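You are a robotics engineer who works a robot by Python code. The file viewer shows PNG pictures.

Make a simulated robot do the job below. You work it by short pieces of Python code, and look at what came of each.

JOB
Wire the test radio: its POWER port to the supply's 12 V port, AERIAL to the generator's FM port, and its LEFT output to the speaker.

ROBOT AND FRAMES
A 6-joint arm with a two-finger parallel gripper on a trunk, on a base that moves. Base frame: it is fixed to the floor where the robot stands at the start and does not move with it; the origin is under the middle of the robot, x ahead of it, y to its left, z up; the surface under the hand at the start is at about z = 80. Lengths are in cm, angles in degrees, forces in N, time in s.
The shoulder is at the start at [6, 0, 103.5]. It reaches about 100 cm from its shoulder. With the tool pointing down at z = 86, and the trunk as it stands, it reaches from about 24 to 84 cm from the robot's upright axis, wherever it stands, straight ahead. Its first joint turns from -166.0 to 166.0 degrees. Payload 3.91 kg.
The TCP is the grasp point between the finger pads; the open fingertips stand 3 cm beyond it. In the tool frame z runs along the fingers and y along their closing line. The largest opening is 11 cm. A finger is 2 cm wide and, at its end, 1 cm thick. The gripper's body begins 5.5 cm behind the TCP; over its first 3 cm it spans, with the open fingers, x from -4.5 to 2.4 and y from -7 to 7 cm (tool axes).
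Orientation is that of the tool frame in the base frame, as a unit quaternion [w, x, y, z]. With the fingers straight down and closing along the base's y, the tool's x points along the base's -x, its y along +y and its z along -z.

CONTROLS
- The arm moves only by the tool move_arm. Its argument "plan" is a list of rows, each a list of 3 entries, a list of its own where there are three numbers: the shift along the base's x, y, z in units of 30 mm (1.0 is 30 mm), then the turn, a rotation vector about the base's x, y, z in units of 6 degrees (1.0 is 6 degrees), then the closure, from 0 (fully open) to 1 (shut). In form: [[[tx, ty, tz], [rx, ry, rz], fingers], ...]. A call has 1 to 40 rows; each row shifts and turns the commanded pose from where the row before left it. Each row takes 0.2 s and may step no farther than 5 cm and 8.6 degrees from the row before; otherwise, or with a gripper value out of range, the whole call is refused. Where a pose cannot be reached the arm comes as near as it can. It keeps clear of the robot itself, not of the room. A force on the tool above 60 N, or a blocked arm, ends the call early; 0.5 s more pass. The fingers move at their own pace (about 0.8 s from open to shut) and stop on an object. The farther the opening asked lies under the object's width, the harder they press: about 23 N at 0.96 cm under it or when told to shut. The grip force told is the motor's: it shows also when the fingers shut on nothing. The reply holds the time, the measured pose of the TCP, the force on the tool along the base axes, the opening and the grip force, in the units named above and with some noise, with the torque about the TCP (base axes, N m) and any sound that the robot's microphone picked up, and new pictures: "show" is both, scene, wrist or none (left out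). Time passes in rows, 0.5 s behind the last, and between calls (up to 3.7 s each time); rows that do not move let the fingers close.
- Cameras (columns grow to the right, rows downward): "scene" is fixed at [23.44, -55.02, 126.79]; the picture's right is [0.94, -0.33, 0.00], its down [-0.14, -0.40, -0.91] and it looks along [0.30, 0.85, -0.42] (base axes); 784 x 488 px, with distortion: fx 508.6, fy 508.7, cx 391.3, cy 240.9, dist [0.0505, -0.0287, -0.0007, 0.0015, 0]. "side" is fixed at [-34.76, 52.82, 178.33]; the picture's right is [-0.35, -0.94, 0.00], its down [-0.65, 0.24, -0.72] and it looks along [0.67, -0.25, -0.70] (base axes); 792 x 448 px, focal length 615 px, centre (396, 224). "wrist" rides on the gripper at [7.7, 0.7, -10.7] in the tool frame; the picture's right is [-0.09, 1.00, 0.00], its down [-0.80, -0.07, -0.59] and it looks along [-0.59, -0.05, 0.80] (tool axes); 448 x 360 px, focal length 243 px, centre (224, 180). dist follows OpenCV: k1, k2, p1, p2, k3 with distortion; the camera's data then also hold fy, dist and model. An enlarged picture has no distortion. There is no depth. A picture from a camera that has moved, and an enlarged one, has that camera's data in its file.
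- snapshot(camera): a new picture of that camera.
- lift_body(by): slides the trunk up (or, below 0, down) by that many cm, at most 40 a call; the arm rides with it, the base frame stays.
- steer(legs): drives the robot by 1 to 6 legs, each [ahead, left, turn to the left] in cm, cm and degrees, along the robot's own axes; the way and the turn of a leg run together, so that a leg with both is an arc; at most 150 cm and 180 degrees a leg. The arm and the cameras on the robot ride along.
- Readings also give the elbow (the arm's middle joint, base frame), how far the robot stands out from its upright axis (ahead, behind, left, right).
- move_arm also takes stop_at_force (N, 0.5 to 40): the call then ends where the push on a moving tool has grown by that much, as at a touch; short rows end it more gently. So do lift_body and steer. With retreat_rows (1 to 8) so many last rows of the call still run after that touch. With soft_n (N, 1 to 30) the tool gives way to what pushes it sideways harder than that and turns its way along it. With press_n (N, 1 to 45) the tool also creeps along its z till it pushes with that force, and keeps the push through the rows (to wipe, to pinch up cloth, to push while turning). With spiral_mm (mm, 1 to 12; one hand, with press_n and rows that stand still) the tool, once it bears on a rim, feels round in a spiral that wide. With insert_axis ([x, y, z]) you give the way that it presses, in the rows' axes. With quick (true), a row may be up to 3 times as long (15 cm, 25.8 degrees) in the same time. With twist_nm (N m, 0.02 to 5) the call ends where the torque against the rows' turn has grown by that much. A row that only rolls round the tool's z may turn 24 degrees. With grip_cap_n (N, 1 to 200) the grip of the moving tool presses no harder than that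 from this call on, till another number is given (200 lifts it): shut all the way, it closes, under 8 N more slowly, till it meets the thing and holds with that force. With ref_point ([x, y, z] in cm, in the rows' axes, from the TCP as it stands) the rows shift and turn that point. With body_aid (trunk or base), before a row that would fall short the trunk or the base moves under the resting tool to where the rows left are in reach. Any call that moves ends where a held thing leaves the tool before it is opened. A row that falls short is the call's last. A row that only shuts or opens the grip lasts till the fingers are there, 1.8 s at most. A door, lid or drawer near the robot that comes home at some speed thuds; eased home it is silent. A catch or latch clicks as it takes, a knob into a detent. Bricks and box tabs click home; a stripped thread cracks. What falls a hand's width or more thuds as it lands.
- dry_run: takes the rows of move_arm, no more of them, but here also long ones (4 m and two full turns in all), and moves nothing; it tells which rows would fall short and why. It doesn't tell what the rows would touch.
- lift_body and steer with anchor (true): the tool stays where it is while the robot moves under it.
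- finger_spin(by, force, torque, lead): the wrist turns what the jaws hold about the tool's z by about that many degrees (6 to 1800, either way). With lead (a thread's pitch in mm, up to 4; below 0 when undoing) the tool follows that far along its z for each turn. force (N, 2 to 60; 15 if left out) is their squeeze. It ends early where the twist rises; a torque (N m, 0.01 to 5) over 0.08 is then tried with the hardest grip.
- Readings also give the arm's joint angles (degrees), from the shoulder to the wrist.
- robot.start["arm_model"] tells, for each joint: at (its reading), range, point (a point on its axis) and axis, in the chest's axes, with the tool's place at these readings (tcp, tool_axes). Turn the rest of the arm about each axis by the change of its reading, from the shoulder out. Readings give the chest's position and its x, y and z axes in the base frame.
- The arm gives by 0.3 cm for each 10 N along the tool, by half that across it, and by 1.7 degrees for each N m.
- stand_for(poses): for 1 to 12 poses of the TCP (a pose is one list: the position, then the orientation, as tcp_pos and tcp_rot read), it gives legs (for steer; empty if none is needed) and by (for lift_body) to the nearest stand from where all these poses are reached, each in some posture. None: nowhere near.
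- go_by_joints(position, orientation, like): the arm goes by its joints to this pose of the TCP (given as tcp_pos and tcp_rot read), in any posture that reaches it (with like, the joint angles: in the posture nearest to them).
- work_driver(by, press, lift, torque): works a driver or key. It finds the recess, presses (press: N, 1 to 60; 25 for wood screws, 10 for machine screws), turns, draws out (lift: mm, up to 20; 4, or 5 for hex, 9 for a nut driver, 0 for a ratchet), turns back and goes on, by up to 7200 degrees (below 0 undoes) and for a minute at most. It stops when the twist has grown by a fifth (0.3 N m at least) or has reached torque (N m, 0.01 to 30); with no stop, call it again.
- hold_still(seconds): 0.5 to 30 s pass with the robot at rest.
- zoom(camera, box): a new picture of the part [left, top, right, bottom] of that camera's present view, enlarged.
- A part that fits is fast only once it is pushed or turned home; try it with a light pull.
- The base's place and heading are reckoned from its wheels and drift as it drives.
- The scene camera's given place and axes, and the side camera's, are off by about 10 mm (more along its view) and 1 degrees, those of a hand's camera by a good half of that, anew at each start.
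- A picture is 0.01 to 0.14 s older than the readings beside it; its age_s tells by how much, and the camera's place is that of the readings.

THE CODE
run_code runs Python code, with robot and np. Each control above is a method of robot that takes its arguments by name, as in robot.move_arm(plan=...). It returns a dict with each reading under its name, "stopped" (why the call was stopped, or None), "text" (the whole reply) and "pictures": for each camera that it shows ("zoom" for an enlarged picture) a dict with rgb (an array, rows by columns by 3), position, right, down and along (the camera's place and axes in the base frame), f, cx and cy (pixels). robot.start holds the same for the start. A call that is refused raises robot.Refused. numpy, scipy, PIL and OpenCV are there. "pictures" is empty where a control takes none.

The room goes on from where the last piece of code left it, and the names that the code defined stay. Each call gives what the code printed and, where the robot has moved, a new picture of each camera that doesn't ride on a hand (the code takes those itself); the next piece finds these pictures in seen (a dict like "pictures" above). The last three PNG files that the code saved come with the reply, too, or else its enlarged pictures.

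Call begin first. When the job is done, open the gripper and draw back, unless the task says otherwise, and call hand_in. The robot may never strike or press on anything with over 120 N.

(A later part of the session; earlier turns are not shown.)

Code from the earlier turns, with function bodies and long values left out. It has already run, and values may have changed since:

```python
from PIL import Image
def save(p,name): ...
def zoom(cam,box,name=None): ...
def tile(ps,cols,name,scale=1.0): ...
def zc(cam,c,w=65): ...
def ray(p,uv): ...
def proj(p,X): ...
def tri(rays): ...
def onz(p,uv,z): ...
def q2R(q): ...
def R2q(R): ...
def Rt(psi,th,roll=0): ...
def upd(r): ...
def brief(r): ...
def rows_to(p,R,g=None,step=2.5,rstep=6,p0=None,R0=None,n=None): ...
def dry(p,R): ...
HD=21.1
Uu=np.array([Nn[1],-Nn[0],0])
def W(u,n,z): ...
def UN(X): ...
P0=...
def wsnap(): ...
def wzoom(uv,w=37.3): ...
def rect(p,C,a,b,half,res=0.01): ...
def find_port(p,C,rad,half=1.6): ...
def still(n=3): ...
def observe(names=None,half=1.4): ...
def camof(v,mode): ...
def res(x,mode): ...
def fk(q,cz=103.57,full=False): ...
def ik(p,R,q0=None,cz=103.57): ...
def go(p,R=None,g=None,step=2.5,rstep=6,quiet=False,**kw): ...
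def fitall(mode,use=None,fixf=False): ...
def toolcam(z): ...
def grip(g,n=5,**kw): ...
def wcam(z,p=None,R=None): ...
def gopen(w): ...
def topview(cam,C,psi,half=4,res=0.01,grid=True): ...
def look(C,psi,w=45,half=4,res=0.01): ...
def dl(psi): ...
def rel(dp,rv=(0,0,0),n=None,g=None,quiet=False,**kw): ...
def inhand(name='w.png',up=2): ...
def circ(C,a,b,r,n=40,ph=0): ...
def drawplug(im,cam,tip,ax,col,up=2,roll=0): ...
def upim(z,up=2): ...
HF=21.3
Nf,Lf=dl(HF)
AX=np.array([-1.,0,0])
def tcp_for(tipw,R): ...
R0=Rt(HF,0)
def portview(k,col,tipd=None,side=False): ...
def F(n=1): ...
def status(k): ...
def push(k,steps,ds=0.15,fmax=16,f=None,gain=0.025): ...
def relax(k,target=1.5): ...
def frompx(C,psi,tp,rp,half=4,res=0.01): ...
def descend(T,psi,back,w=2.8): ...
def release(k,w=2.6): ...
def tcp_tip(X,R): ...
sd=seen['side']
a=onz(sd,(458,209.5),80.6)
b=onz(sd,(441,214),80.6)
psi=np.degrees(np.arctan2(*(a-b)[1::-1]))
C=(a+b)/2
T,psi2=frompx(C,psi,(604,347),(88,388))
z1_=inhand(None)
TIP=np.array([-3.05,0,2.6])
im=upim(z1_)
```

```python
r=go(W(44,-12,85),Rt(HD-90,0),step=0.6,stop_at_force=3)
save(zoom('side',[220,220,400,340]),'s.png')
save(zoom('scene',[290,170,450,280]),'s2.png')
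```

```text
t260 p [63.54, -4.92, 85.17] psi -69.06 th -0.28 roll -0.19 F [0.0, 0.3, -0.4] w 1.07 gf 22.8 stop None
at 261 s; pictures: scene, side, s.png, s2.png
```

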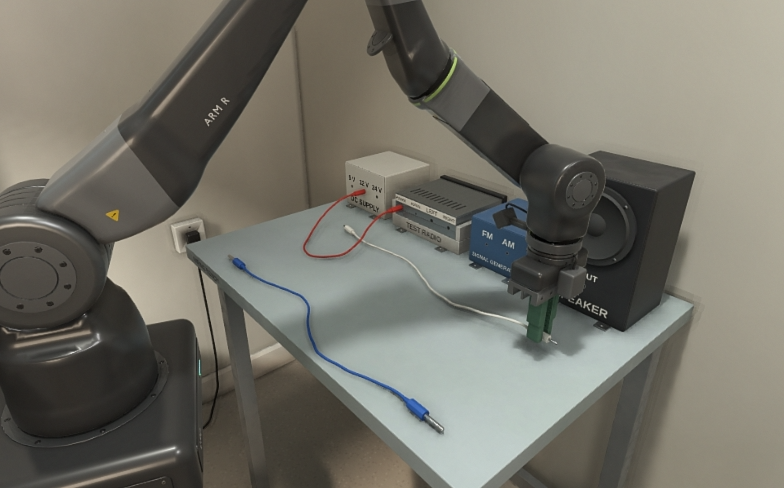

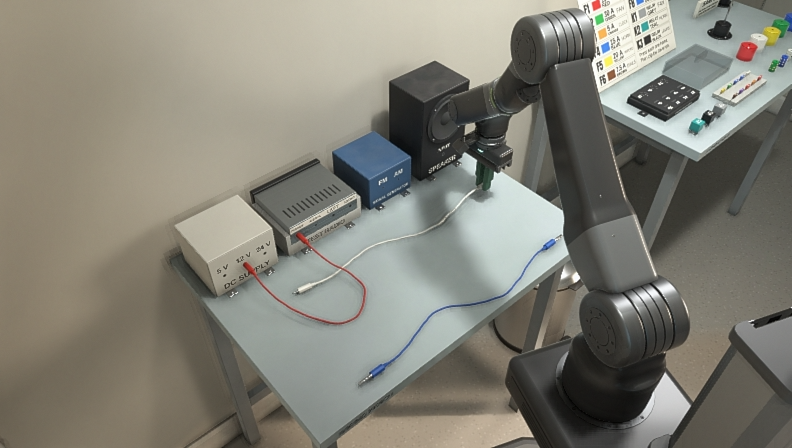

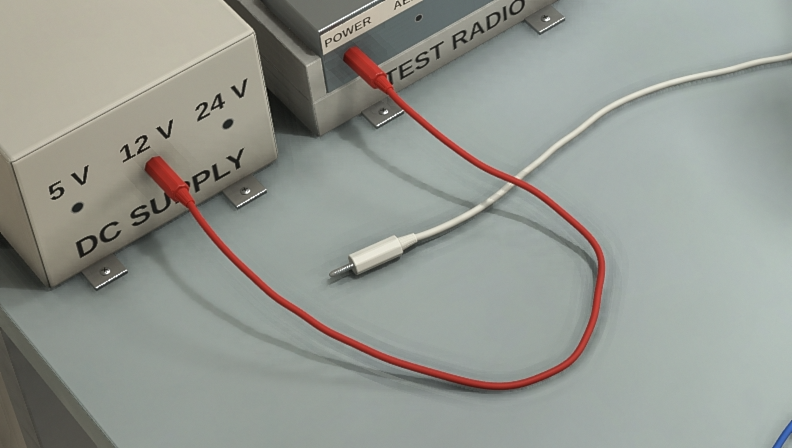

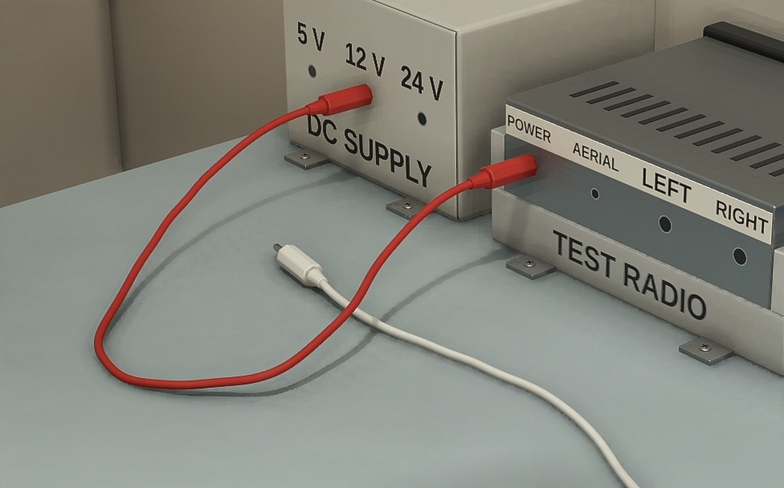

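```python
print(ik(W(61,-15,86),Rt(HD-90,0)))
r=go(W(61,-15,86),Rt(HD-90,0),step=0.7,stop_at_force=3)
```

```text
(array([13.9, 61.3,  0. , 58.4, -0.1, 60.4, 55. ]), 0.0)
t268 p [66.7, -21.63, 85.92] psi -68.56 th -0.10 roll 0.35 F [-0.5, 0.2, 0.4] w 1.07 gf 23.1 stop None
at 268 s; pictures: scene, side
```

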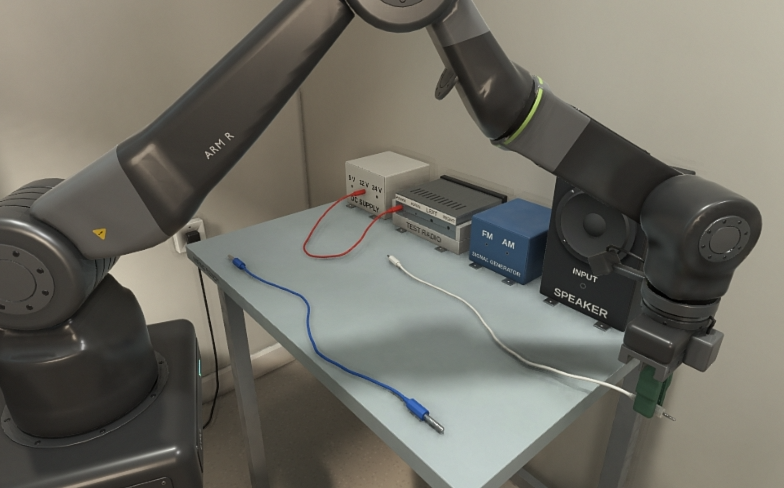

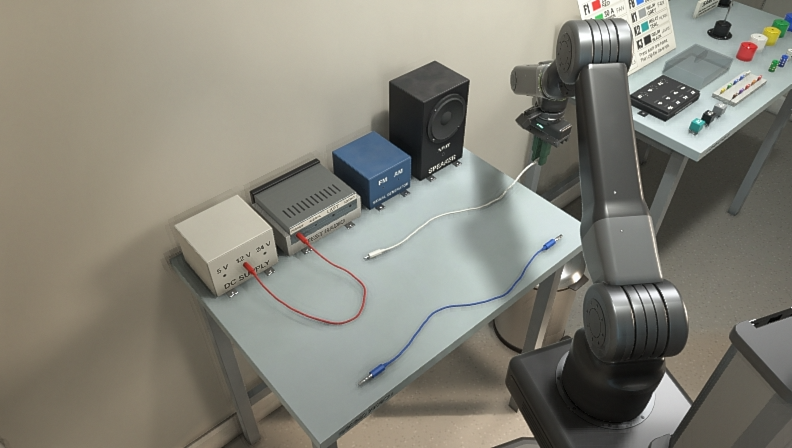

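```python
r=go(W(56,-18,93),Rt(-25,0),step=1.2,rstep=5,stop_at_force=5)
r=go(W(47,-18,95),Rt(HF,0),step=1.2,rstep=5,stop_at_force=5)
r=go(W(36,-15,94),Rt(HF,0),step=1.2,rstep=5,stop_at_force=5)
```

```text
t272 p [62.16, -18.16, 93.03] psi -25.29 th 0.22 roll 0.05 F [1.0, -0.5, 0.5] w 1.07 gf 23.0 stop None
t277 p [58.88, -9.9, 94.87] psi 21.32 th -0.25 roll -0.07 F [0.4, -0.4, -0.2] w 1.07 gf 23.0 stop None
t282 p [57.63, 1.82, 94.07] psi 21.32 th 0.15 roll 0.20 F [0.0, 0.1, 0.4] w 1.07 gf 23.1 stop None
at 283 s; pictures: scene, side
```

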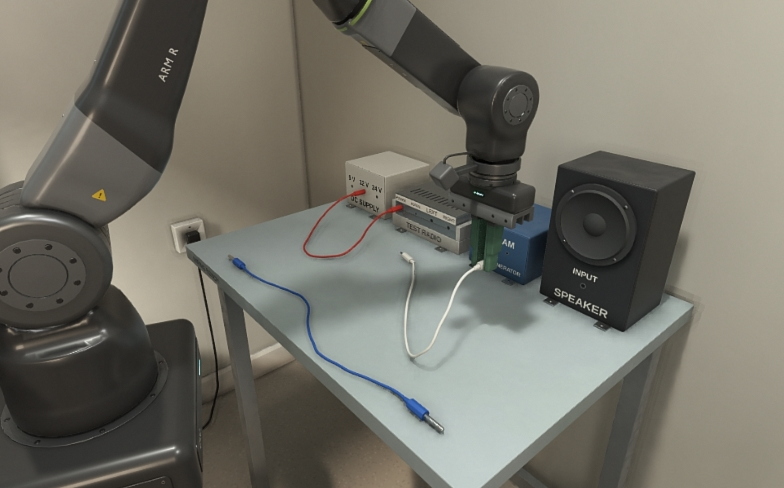

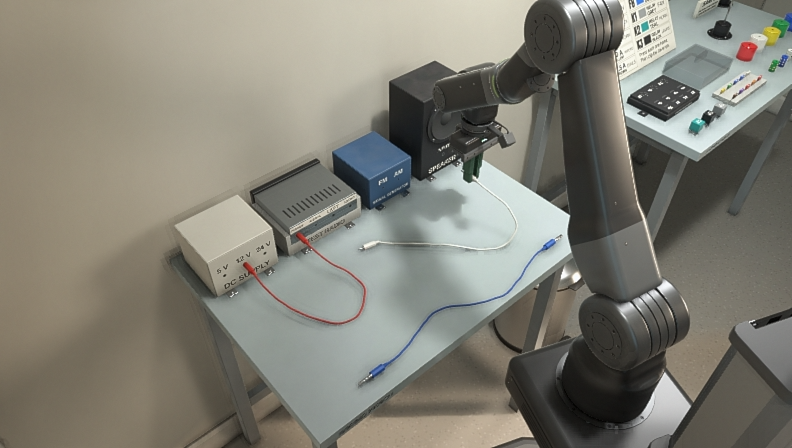

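```python
r=go(W(26,-12,91),R0,step=1.0,stop_at_force=5)
r=go(tcp_for(P0['FM']-3*Nf+[0,0,0.3],R0),R0,step=1.0,stop_at_force=5)
r=go(tcp_for(P0['FM']-0.6*Nf+[0,0,-0.06],R0),R0,step=0.4,stop_at_force=4)
zw,zs=portview('FM','w')
```

```text
t287 p [57.13, 12.09, 90.9] psi 21.32 th 0.15 roll 0.20 F [0.5, -0.6, -0.2] w 1.07 gf 22.9 stop None
t291 p [62.22, 16.39, 87.83] psi 21.32 th 0.18 roll -0.27 F [-0.6, 0.4, -1.0] w 1.07 gf 23.0 stop None
t293 p [64.83, 17.51, 87.67] psi 21.43 th -0.16 roll -0.20 F [0.3, -0.1, -0.9] w 1.07 gf 23.7 stop None
tip-port: left 0.019 along -0.414 up 0.062
at 294 s; pictures: scene, side, w.png, s.png
```

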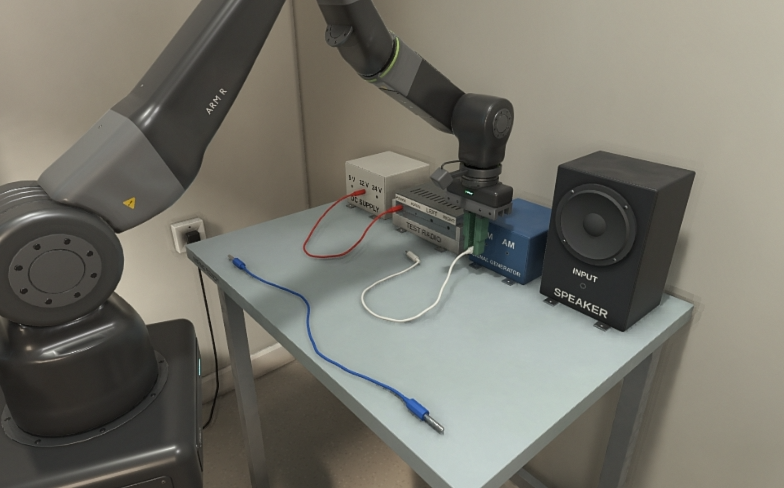

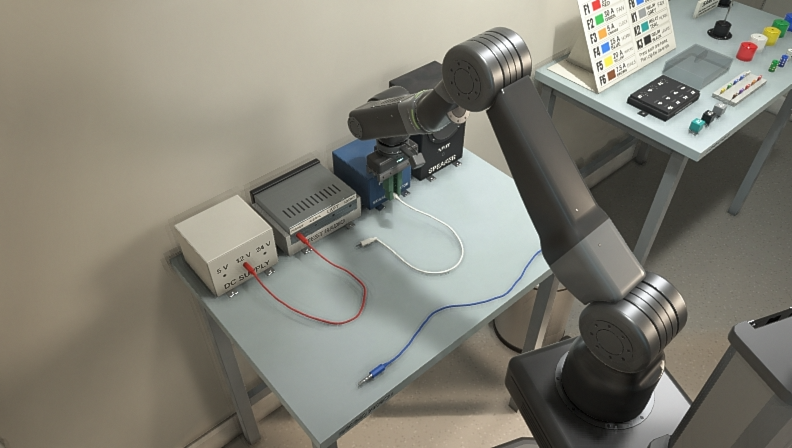

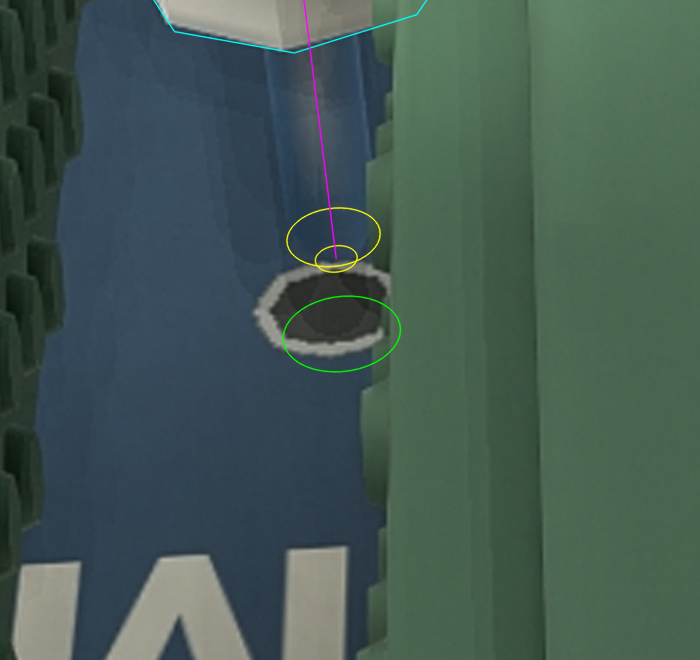

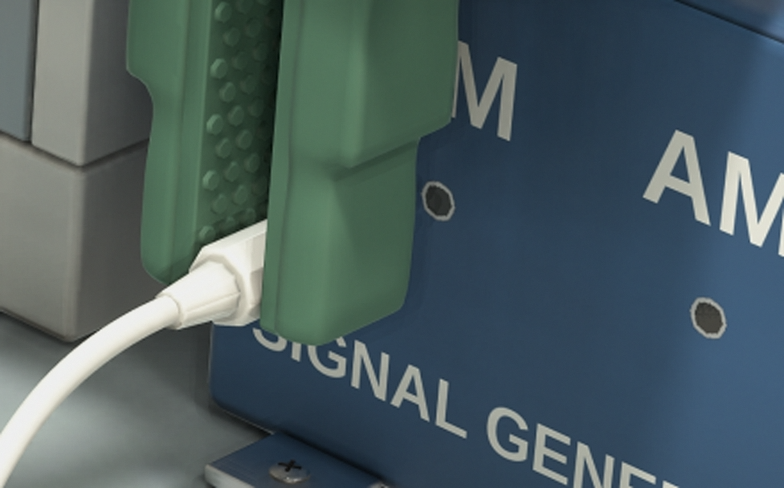

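```python
r=rel(-0.03*Lf+[0,0,-0.13],n=1,quiet=True);status('FM')
for i in range(3):
    r=rel(0.25*Nf,n=4,stop_at_force=4,quiet=True);a,f=status('FM')
    if r['stopped'] or f[1]<-3: print(r['stopped']);break
zw,zs=portview('FM','w')
```

```text
tip left -0.00 along -0.50 up -0.07 | F left -0.2 along -0.2 up -0.3 w 1.07
   tip left 0.06 along -0.28 up -0.04 | F left -0.3 along -0.0 up 0.1 w 1.07
   tip left -0.04 along -0.08 up -0.13 | F left -0.0 along -0.4 up -0.2 w 1.07
   tip left 0.21 along 0.29 up -0.10 | F left 1.7 along -1.4 up 0.4 w 1.07
tip-port: left 0.202 along 0.286 up -0.099
at 302 s; pictures: scene, side, w.png, s.png
```

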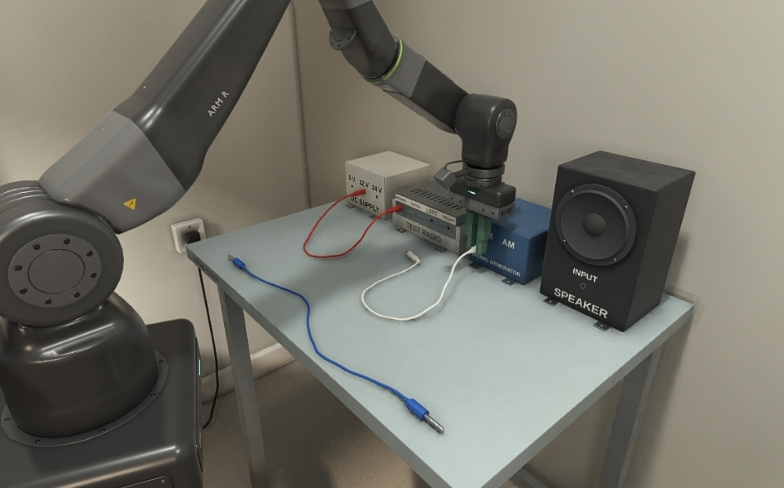

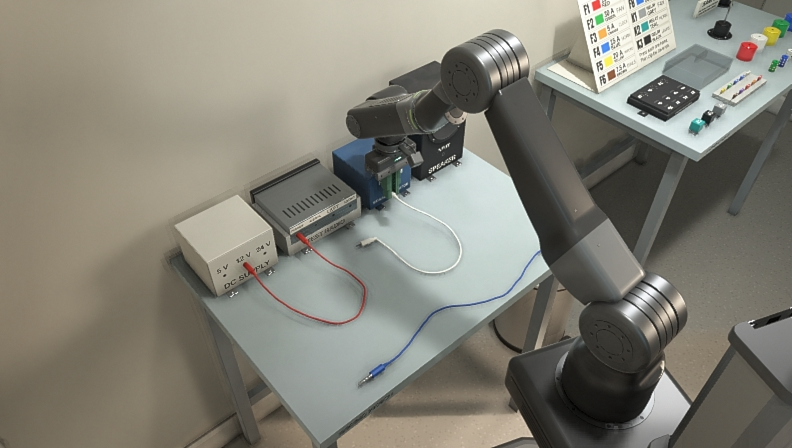

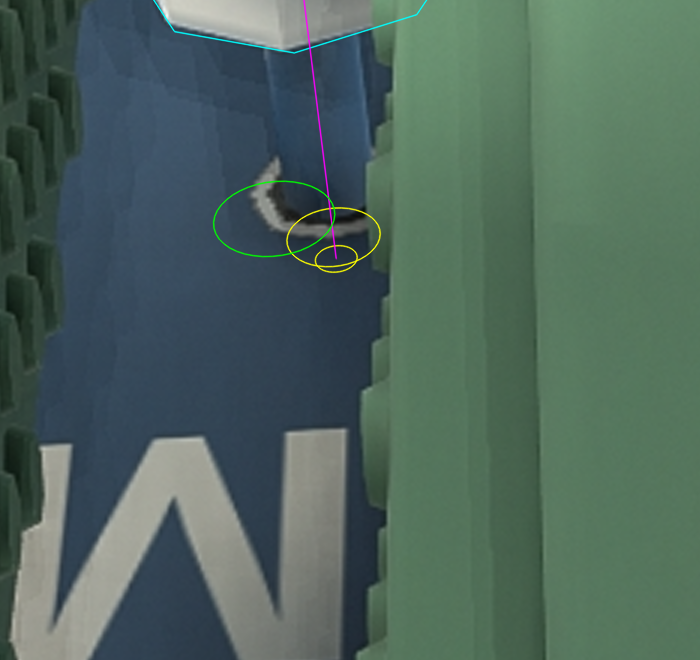

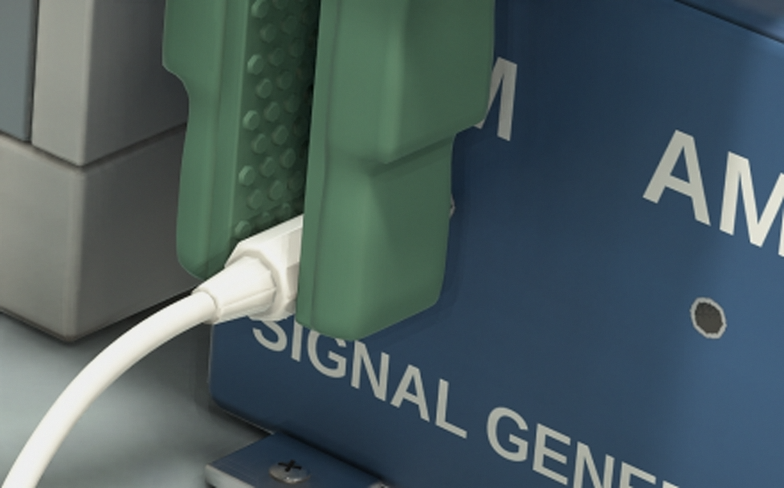

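```python
f=push('FM',16,fmax=14)
zw,zs=portview('FM','w')
```

```text
tip left 0.08 along 0.25 up -0.07 | F left 1.2 along -3.0 up 0.1 w 1.07
   tip left -0.08 along 0.51 up -0.01 | F left 0.5 along -3.9 up 0.3 w 1.07
   tip left 0.10 along 0.52 up 0.01 | F left 0.0 along -3.2 up 2.2 w 1.07
   tip left 0.05 along 0.62 up -0.04 | F left -1.2 along -3.8 up 0.3 w 1.07
   tip left -0.10 along 0.79 up -0.02 | F left 0.1 along -6.0 up 1.2 w 1.07
   tip left 0.08 along 0.92 up 0.01 | F left 0.5 along -9.7 up 0.9 w 1.07
   tip left 0.13 along 1.01 up 0.00 | F left 1.1 along -11.9 up 1.4 w 1.07
   tip left -0.00 along 1.10 up -0.05 | F left -0.1 along -8.7 up -1.6 w 1.07
t313 p [66.48, 18.16, 87.55] psi 21.43 th -0.85 roll -0.19 F [-8.5, -2.9, -1.4] w 1.07 gf 23.2 stop None
    ['heard: snap']
   tip left 0.03 along 1.33 up -0.10 | F left -0.6 along -8.7 up -1.2 w 1.07
   tip left 0.04 along 1.40 up -0.10 | F left 0.1 along -10.5 up 1.2 w 1.07
   tip left 0.04 along 1.39 up -0.11 | F left -0.3 along -14.2 up 1.7 w 1.07
tip-port: left 0.035 along 1.391 up -0.113
at 317 s; pictures: scene, side, w.png, s.png
```

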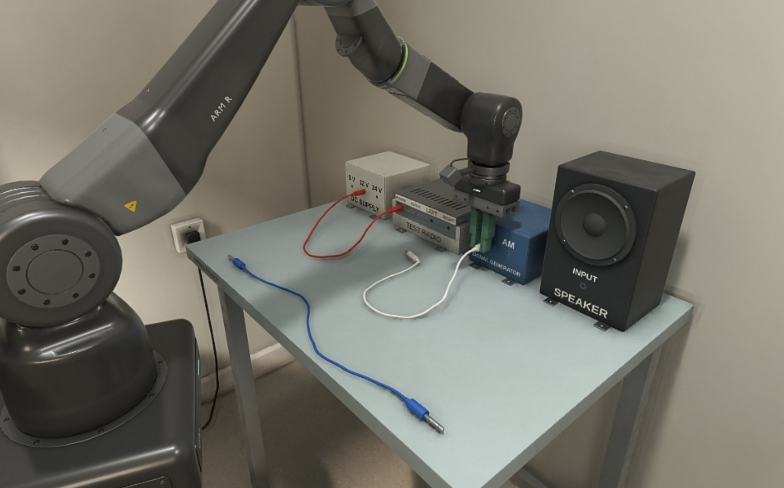

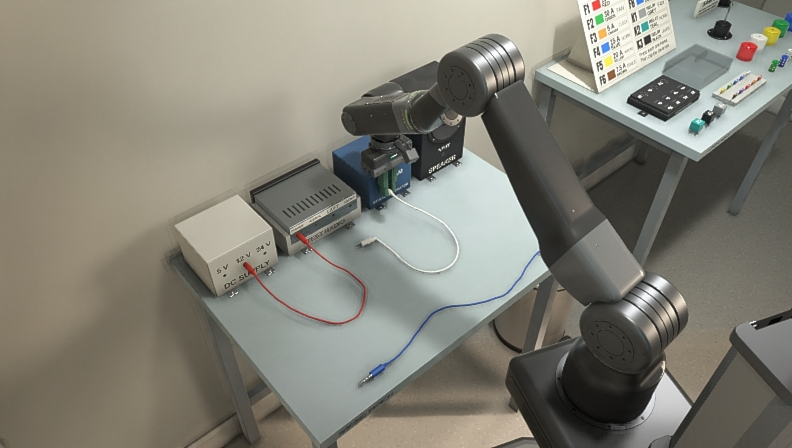

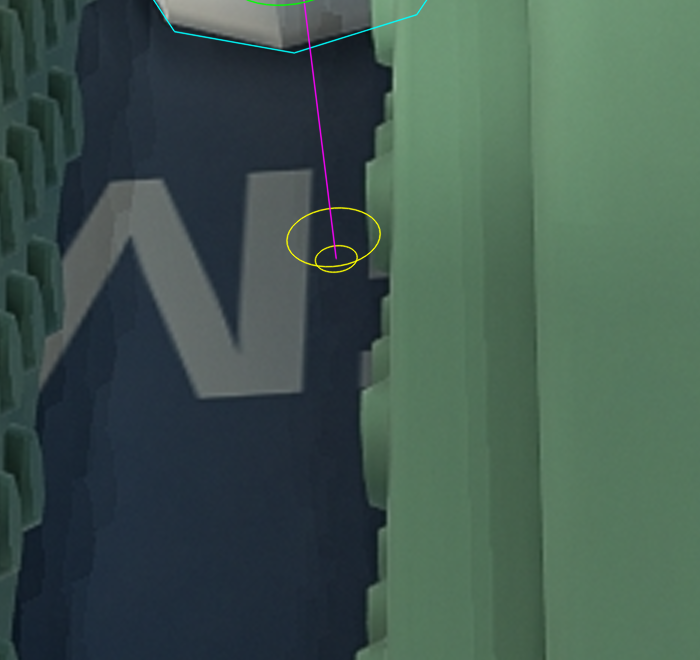

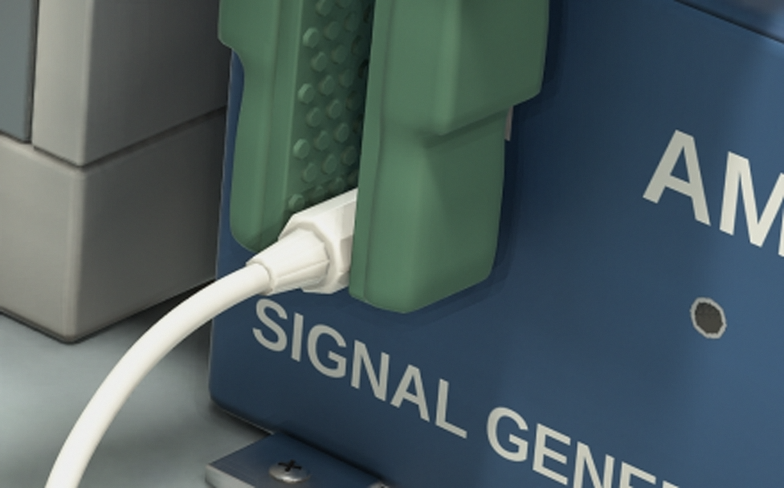

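```python
release('FM')
sd=seen['side']
a=onz(sd,(356,247.5),80.6);b=onz(sd,(376,239.5),80.6)
psi=np.degrees(np.arctan2(*(a-b)[1::-1]));C=(a+b)/2;print(psi,C,UN(C),np.linalg.norm(a-b))
r=go([C[0],C[1],96],Rt(psi,0),g=gopen(4.5),rstep=5)
r=go([C[0],C[1],90],Rt(psi,0),step=1.5,stop_at_force=5)
c,im=look(C,psi,80,half=8,res=0.02);Image.fromarray(im).save('t.png')
```

```text
tip left 0.05 along 1.40 up -0.10 | F left 1.3 along -9.4 up -1.3 w 1.07
   tip left 0.04 along 1.40 up -0.10 | F left 0.2 along -3.3 up -2.2 w 1.07
   tip left 0.04 along 1.41 up -0.09 | F left -0.9 along 0.6 up -1.0 w 1.07
   tip left 0.04 along 1.41 up -0.09 | F left -1.4 along 1.9 up -0.5 w 1.07
   tip left 0.04 along 1.41 up -0.09 | F left -0.9 along 1.5 up -0.5 w 1.07
t325 p [66.44, 18.26, 87.56] psi 21.43 th -0.16 roll -0.20 F [-0.4, -0.4, 0.4] w 2.58 gf 0.0 stop None
t326 p [65.98, 18.14, 90.44] psi 21.43 th -0.16 roll -0.20 F [0.5, 0.3, -0.2] w 2.58 gf 0.1 stop None
t328 p [63.29, 17.09, 95.65] psi 21.43 th -0.13 roll -0.09 F [0.6, 0.0, 0.8] w 2.58 gf 0.1 stop None
99.32682390400834 [56.022 26.442 80.6  ] [12.223 -7.651 80.6  ] 4.971671170569403
t331 p [56.21, 26.27, 95.8] psi 99.24 th -0.09 roll -0.07 F [-0.2, -0.1, -0.1] w 4.49 gf 0.0 stop None
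t334 p [55.97, 26.57, 90.06] psi 99.24 th -0.16 roll 0.01 F [0.2, 0.4, -0.1] w 4.49 gf 0.1 stop None
at 335 s; pictures: scene, side, s.png, t.png
```

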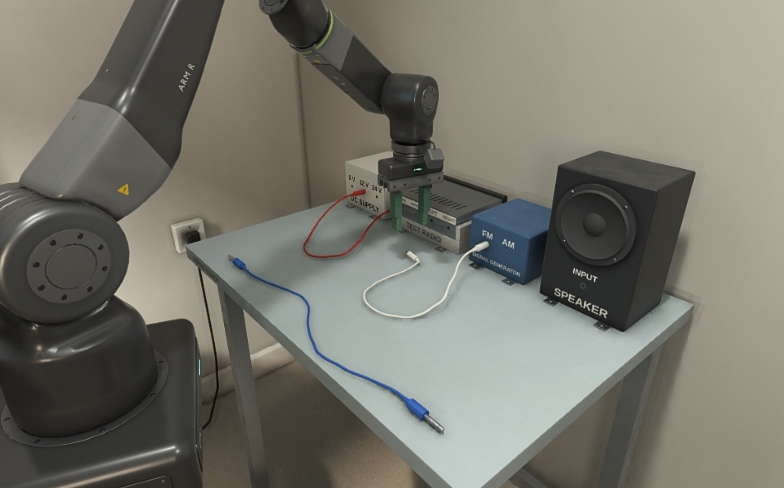

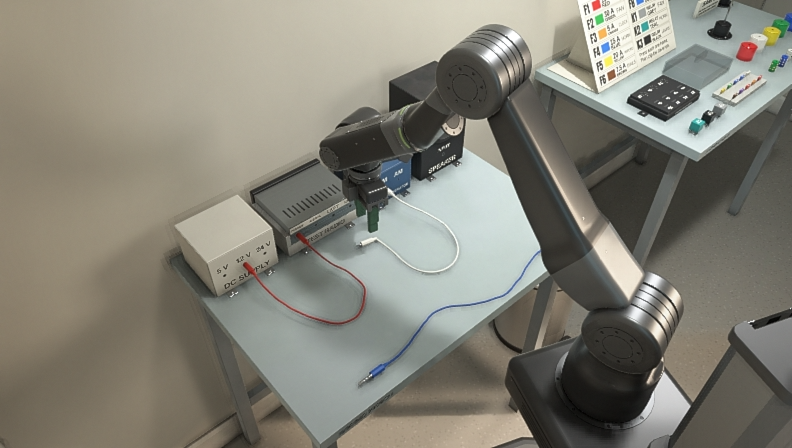

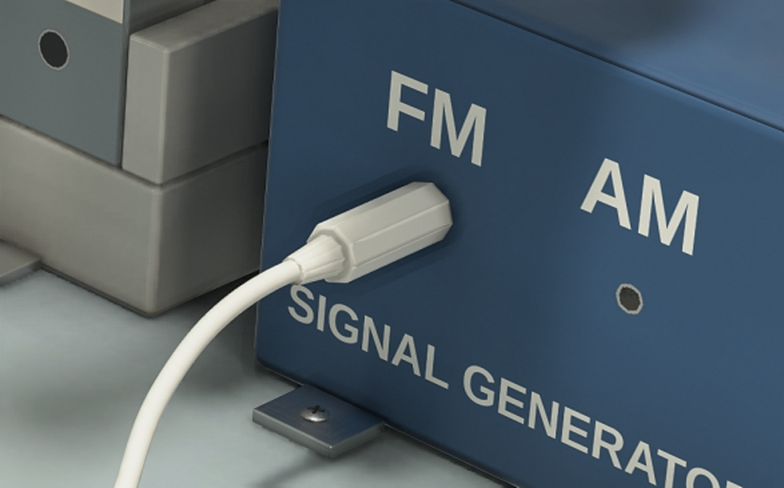

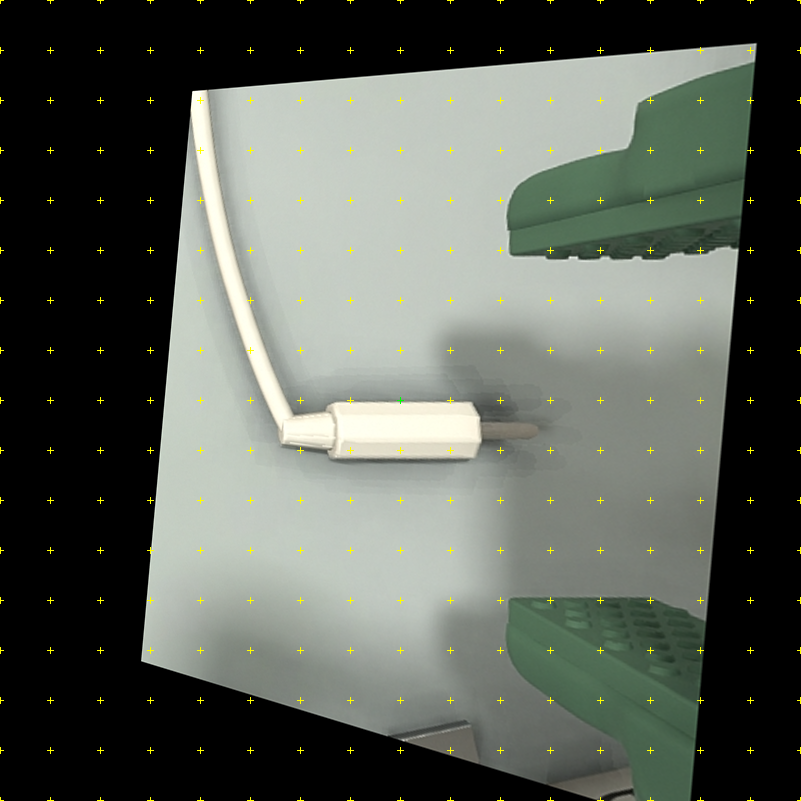

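```python
T,psi2=frompx(C,psi,(538,430),(281,431),8,0.02);print(T,psi2,UN(T))
r=go([*(T-dl(psi2)[0]*3.05)[:2],86.5],Rt(psi2,0),g=gopen(2.8),step=1,stop_at_force=4)
G=descend(T,psi2,3.05)
```

```text
[56.167 29.263 80.6  ] 99.54976355520583 [ 9.644 -6.501 80.6  ]
t337 p [56.71, 26.23, 86.43] psi 99.82 th 0.00 roll 0.00 F [0.0, -0.1, -1.1] w 2.8 gf 0.0 stop None
t338 p [56.54, 26.25, 85.11] psi 99.98 th 0.16 roll -0.01 F [0.0, 0.4, 0.1] w 2.8 gf 0.1 stop None
t339 p [56.75, 26.3, 83.7] psi 99.49 th 0.01 roll 0.16 F [-0.7, 0.3, -0.5] w 2.8 gf 0.0 stop None
t341 p [56.74, 26.17, 82.92] psi 99.49 th 0.01 roll 0.16 F [0.2, 0.0, 1.0] w 2.8 gf 0.4 stop stopped in row 10: the force on the tool changed by as much as was asked; the commanded pose now lies on the row's line, as far along as the tool got
stopped in row 10: the force on the tool changed by as much as was asked; the commanded pose now lies on the row's line, as far along as the tool got [-0.084  0.214  0.34 ]
t342 p [56.74, 26.26, 83.17] psi 99.49 th 0.01 roll 0.16 F [0.1, -1.3, 0.7] w 2.8 gf 0.1 stop None
at 343 s; pictures: scene, side, t.png
```

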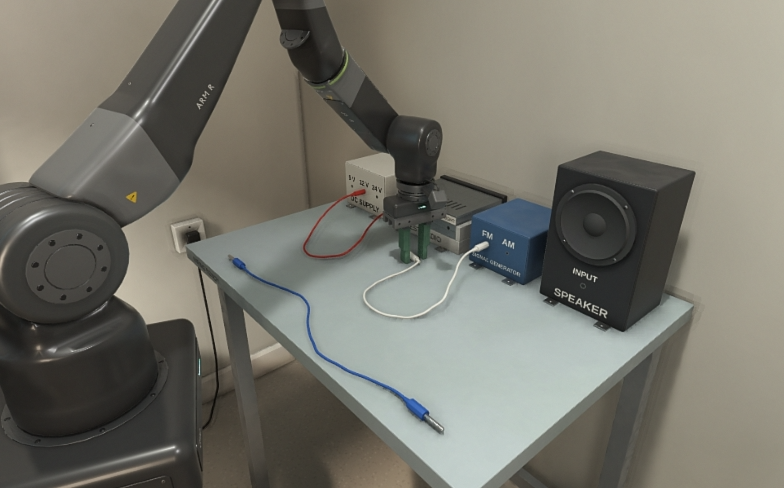

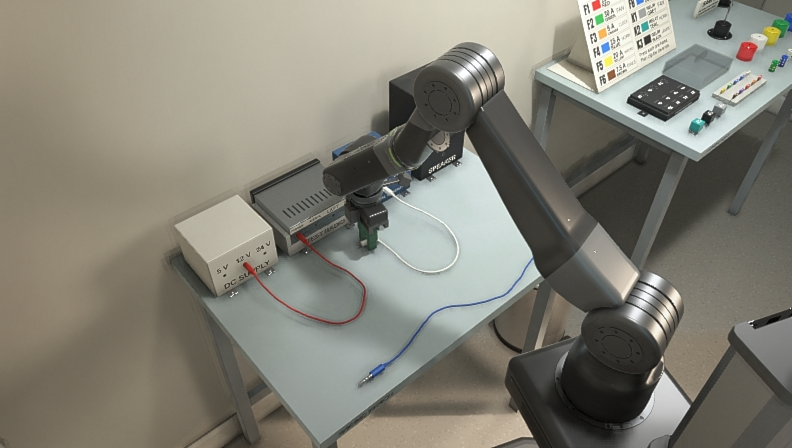

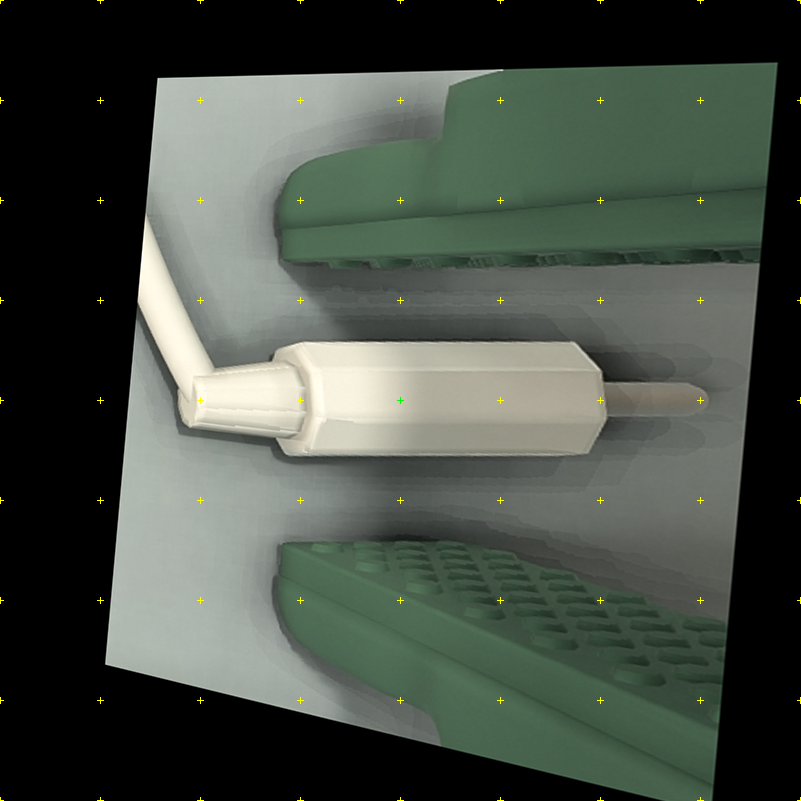

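```python
grip(gopen(1.6),3);grip(1.0,5)
r=rel([0,0,4.8],n=6,stop_at_force=5)
r=go(W(8,-8,88.2),R0,step=1.0,rstep=4,stop_at_force=5)
z1_=inhand(None);TIP=np.array([-3.05,0,2.6])
im=upim(z1_);drawplug(im,toolcam(z1_),TIP,AX,'w');Image.fromarray(im).save('w1.png')
r=go(tcp_for(P0['AERIAL']-2.5*Nf+[0,0,0.1],R0),R0,step=0.7,stop_at_force=5)
r=go(tcp_for(P0['AERIAL']-0.65*Nf+[0,0,-0.08],R0),R0,step=0.4,stop_at_force=4)
zw,zs=portview('AERIAL','w')
```

```text
t344 p [56.79, 26.25, 83.17] psi 99.49 th -0.06 roll 0.25 F [0.1, 0.0, 0.0] w 1.58 gf 0.1 stop None
t346 p [56.75, 26.27, 83.17] psi 99.49 th -0.06 roll 0.25 F [-0.4, 0.2, -0.2] w 1.08 gf 22.9 stop None
t348 p [56.74, 26.18, 87.86] psi 99.49 th -0.06 roll 0.25 F [0.6, -0.4, -0.1] w 1.08 gf 23.4 stop None
t353 p [54.17, 30.26, 88.3] psi 21.20 th -0.15 roll -0.20 F [-1.0, -0.6, -1.6] w 1.08 gf 23.4 stop None
t356 p [55.85, 34.45, 87.62] psi 21.09 th 0.34 roll -0.06 F [0.0, 0.0, -0.5] w 1.08 gf 23.5 stop None
t358 p [57.76, 35.11, 87.51] psi 21.20 th -0.18 roll 0.27 F [0.5, 0.3, 0.2] w 1.08 gf 23.2 stop None
tip-port: left -0.015 along -0.615 up -0.130
at 359 s; pictures: scene, side, w1.png, w.png, s.png
```

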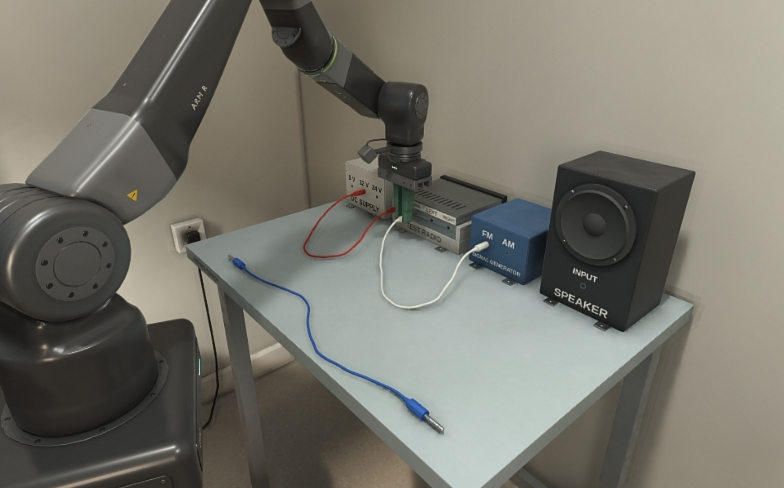

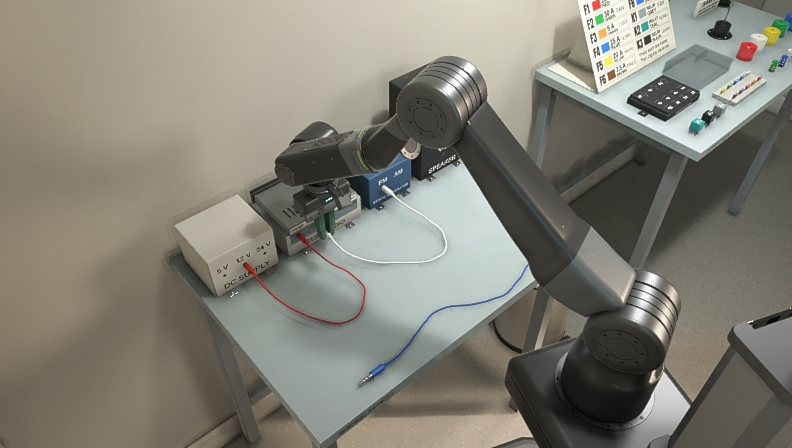

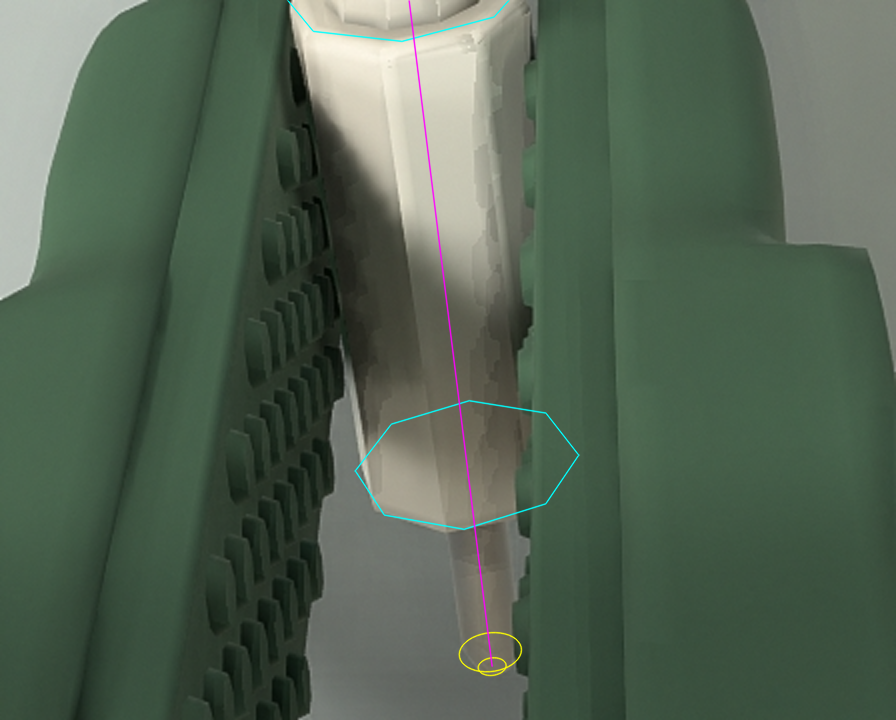

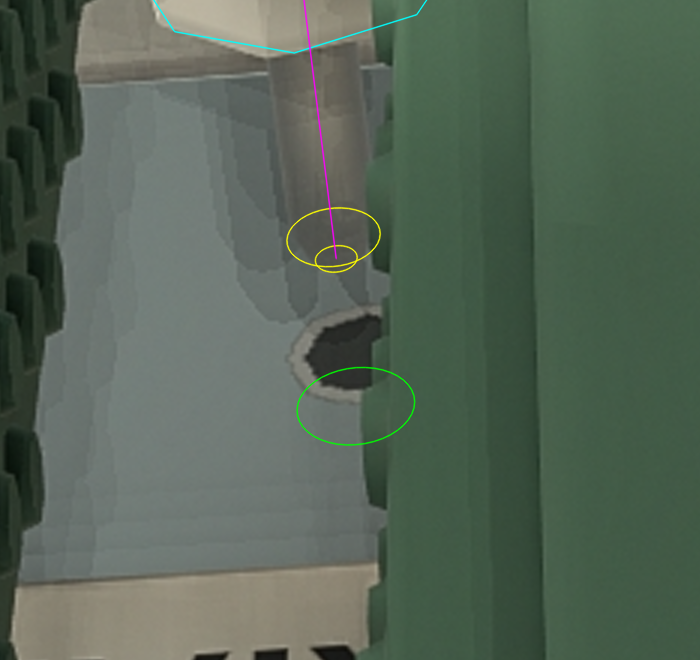

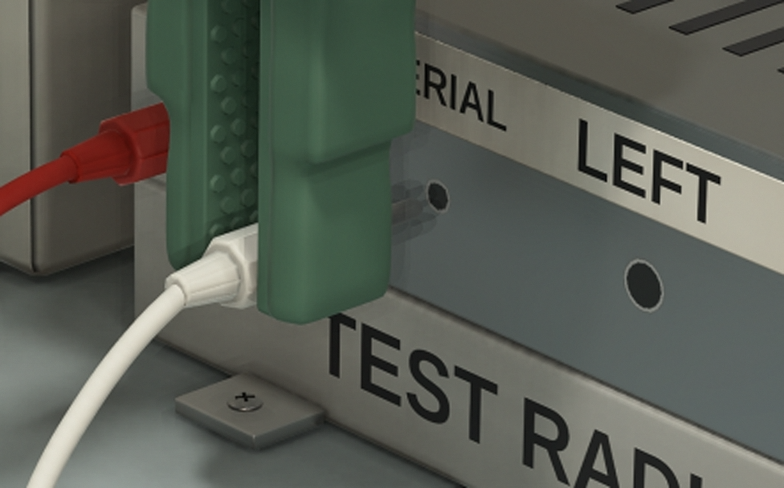

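```python
r=rel(0.07*Lf,n=1,quiet=True);status('AERIAL')
for i in range(3):
    r=rel(0.27*Nf,n=4,stop_at_force=4,quiet=True);a,f=status('AERIAL')
    if r['stopped'] or f[1]<-3: print(r['stopped']);break
zw,zs=portview('AERIAL','w')
```

```text
tip left -0.03 along -0.61 up -0.12 | F left -0.0 along -0.2 up -0.4 w 1.08
   tip left -0.02 along -0.32 up -0.20 | F left -0.1 along 0.0 up -0.3 w 1.08
   tip left 0.07 along 0.05 up -0.06 | F left -0.2 along -0.0 up -0.5 w 1.08
   tip left 0.05 along 0.13 up -0.15 | F left 0.7 along -1.0 up 0.4 w 1.08
tip-port: left 0.054 along 0.134 up -0.154
at 366 s; pictures: scene, side, w.png, s.png
```

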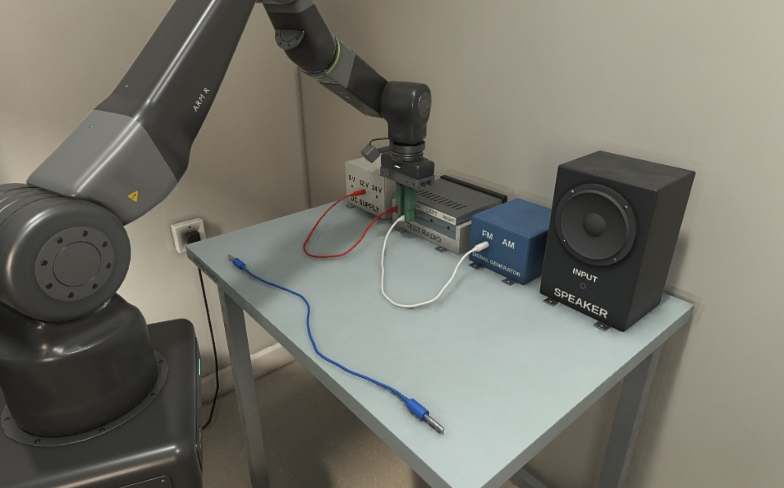

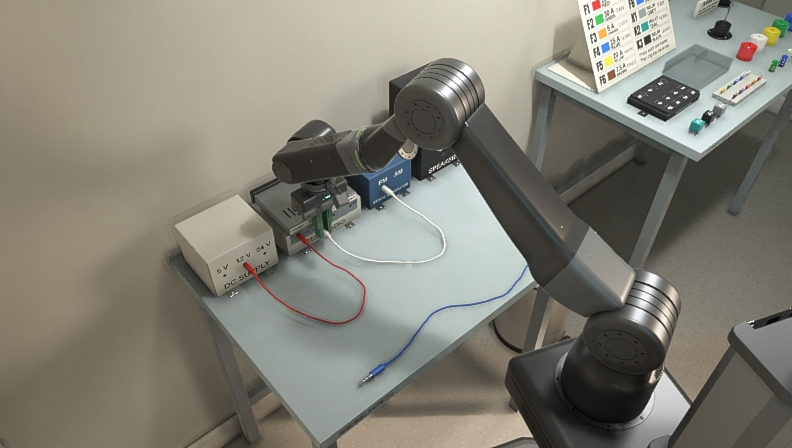

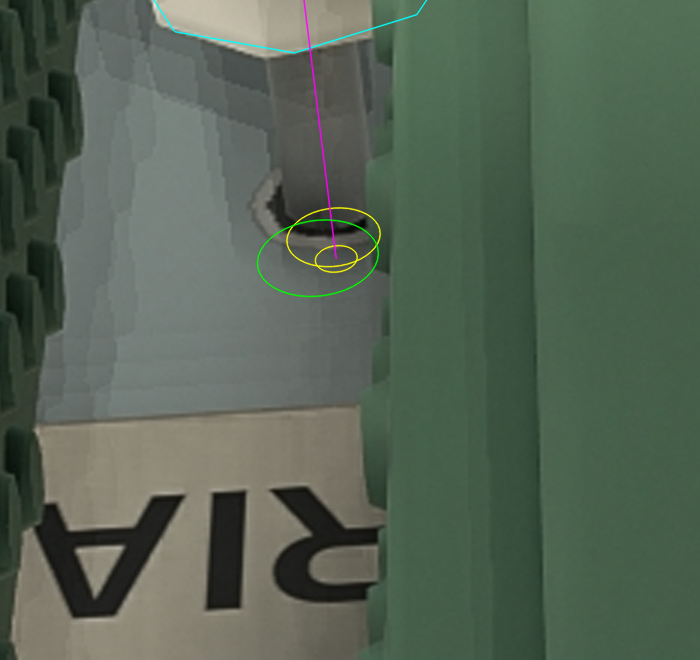

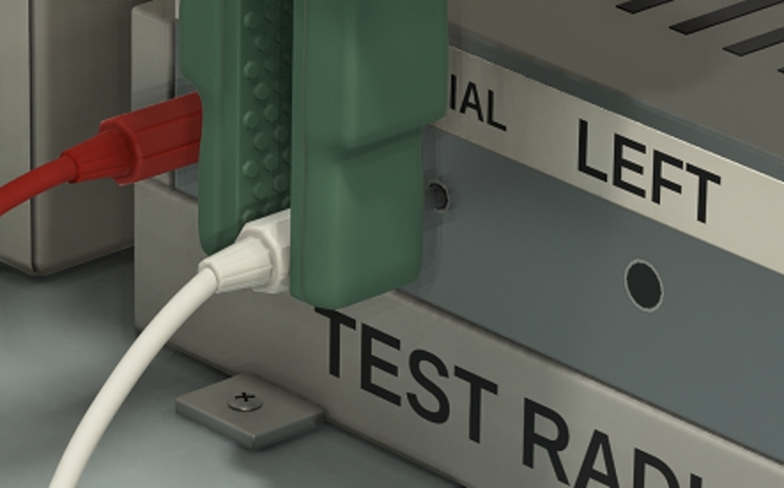

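```python
f=push('AERIAL',16,fmax=14)
zw,zs=portview('AERIAL','w')
```

```text
tip left 0.00 along 0.45 up -0.02 | F left 1.1 along -2.7 up 0.6 w 1.08
   tip left 0.14 along 0.38 up -0.09 | F left 1.1 along -4.1 up 1.1 w 1.08
   tip left 0.03 along 0.69 up -0.12 | F left 1.0 along -2.8 up 0.9 w 1.08
   tip left 0.04 along 0.74 up -0.12 | F left 1.3 along -4.4 up -0.5 w 1.08
   tip left 0.16 along 0.75 up -0.11 | F left -0.8 along -6.8 up 1.9 w 1.08
   tip left 0.01 along 0.87 up -0.07 | F left -1.4 along -8.7 up 0.7 w 1.08
   tip left 0.02 along 0.87 up -0.19 | F left -0.3 along -10.7 up 0.8 w 1.08
   tip left 0.02 along 0.90 up -0.20 | F left -0.0 along -12.4 up 0.4 w 1.08
t377 p [59.65, 35.81, 87.53] psi 21.20 th -0.65 roll 0.24 F [-8.8, -3.8, -1.0] w 1.08 gf 23.5 stop None
    ['heard: snap']
   tip left -0.07 along 1.35 up -0.10 | F left 0.4 along -9.1 up -0.5 w 1.08
   tip left -0.01 along 1.37 up -0.17 | F left 0.2 along -12.3 up -0.2 w 1.08
   tip left -0.01 along 1.37 up -0.18 | F left -0.2 along -15.7 up 0.0 w 1.08
tip-port: left -0.011 along 1.374 up -0.181
at 381 s; pictures: scene, side, w.png, s.png
```

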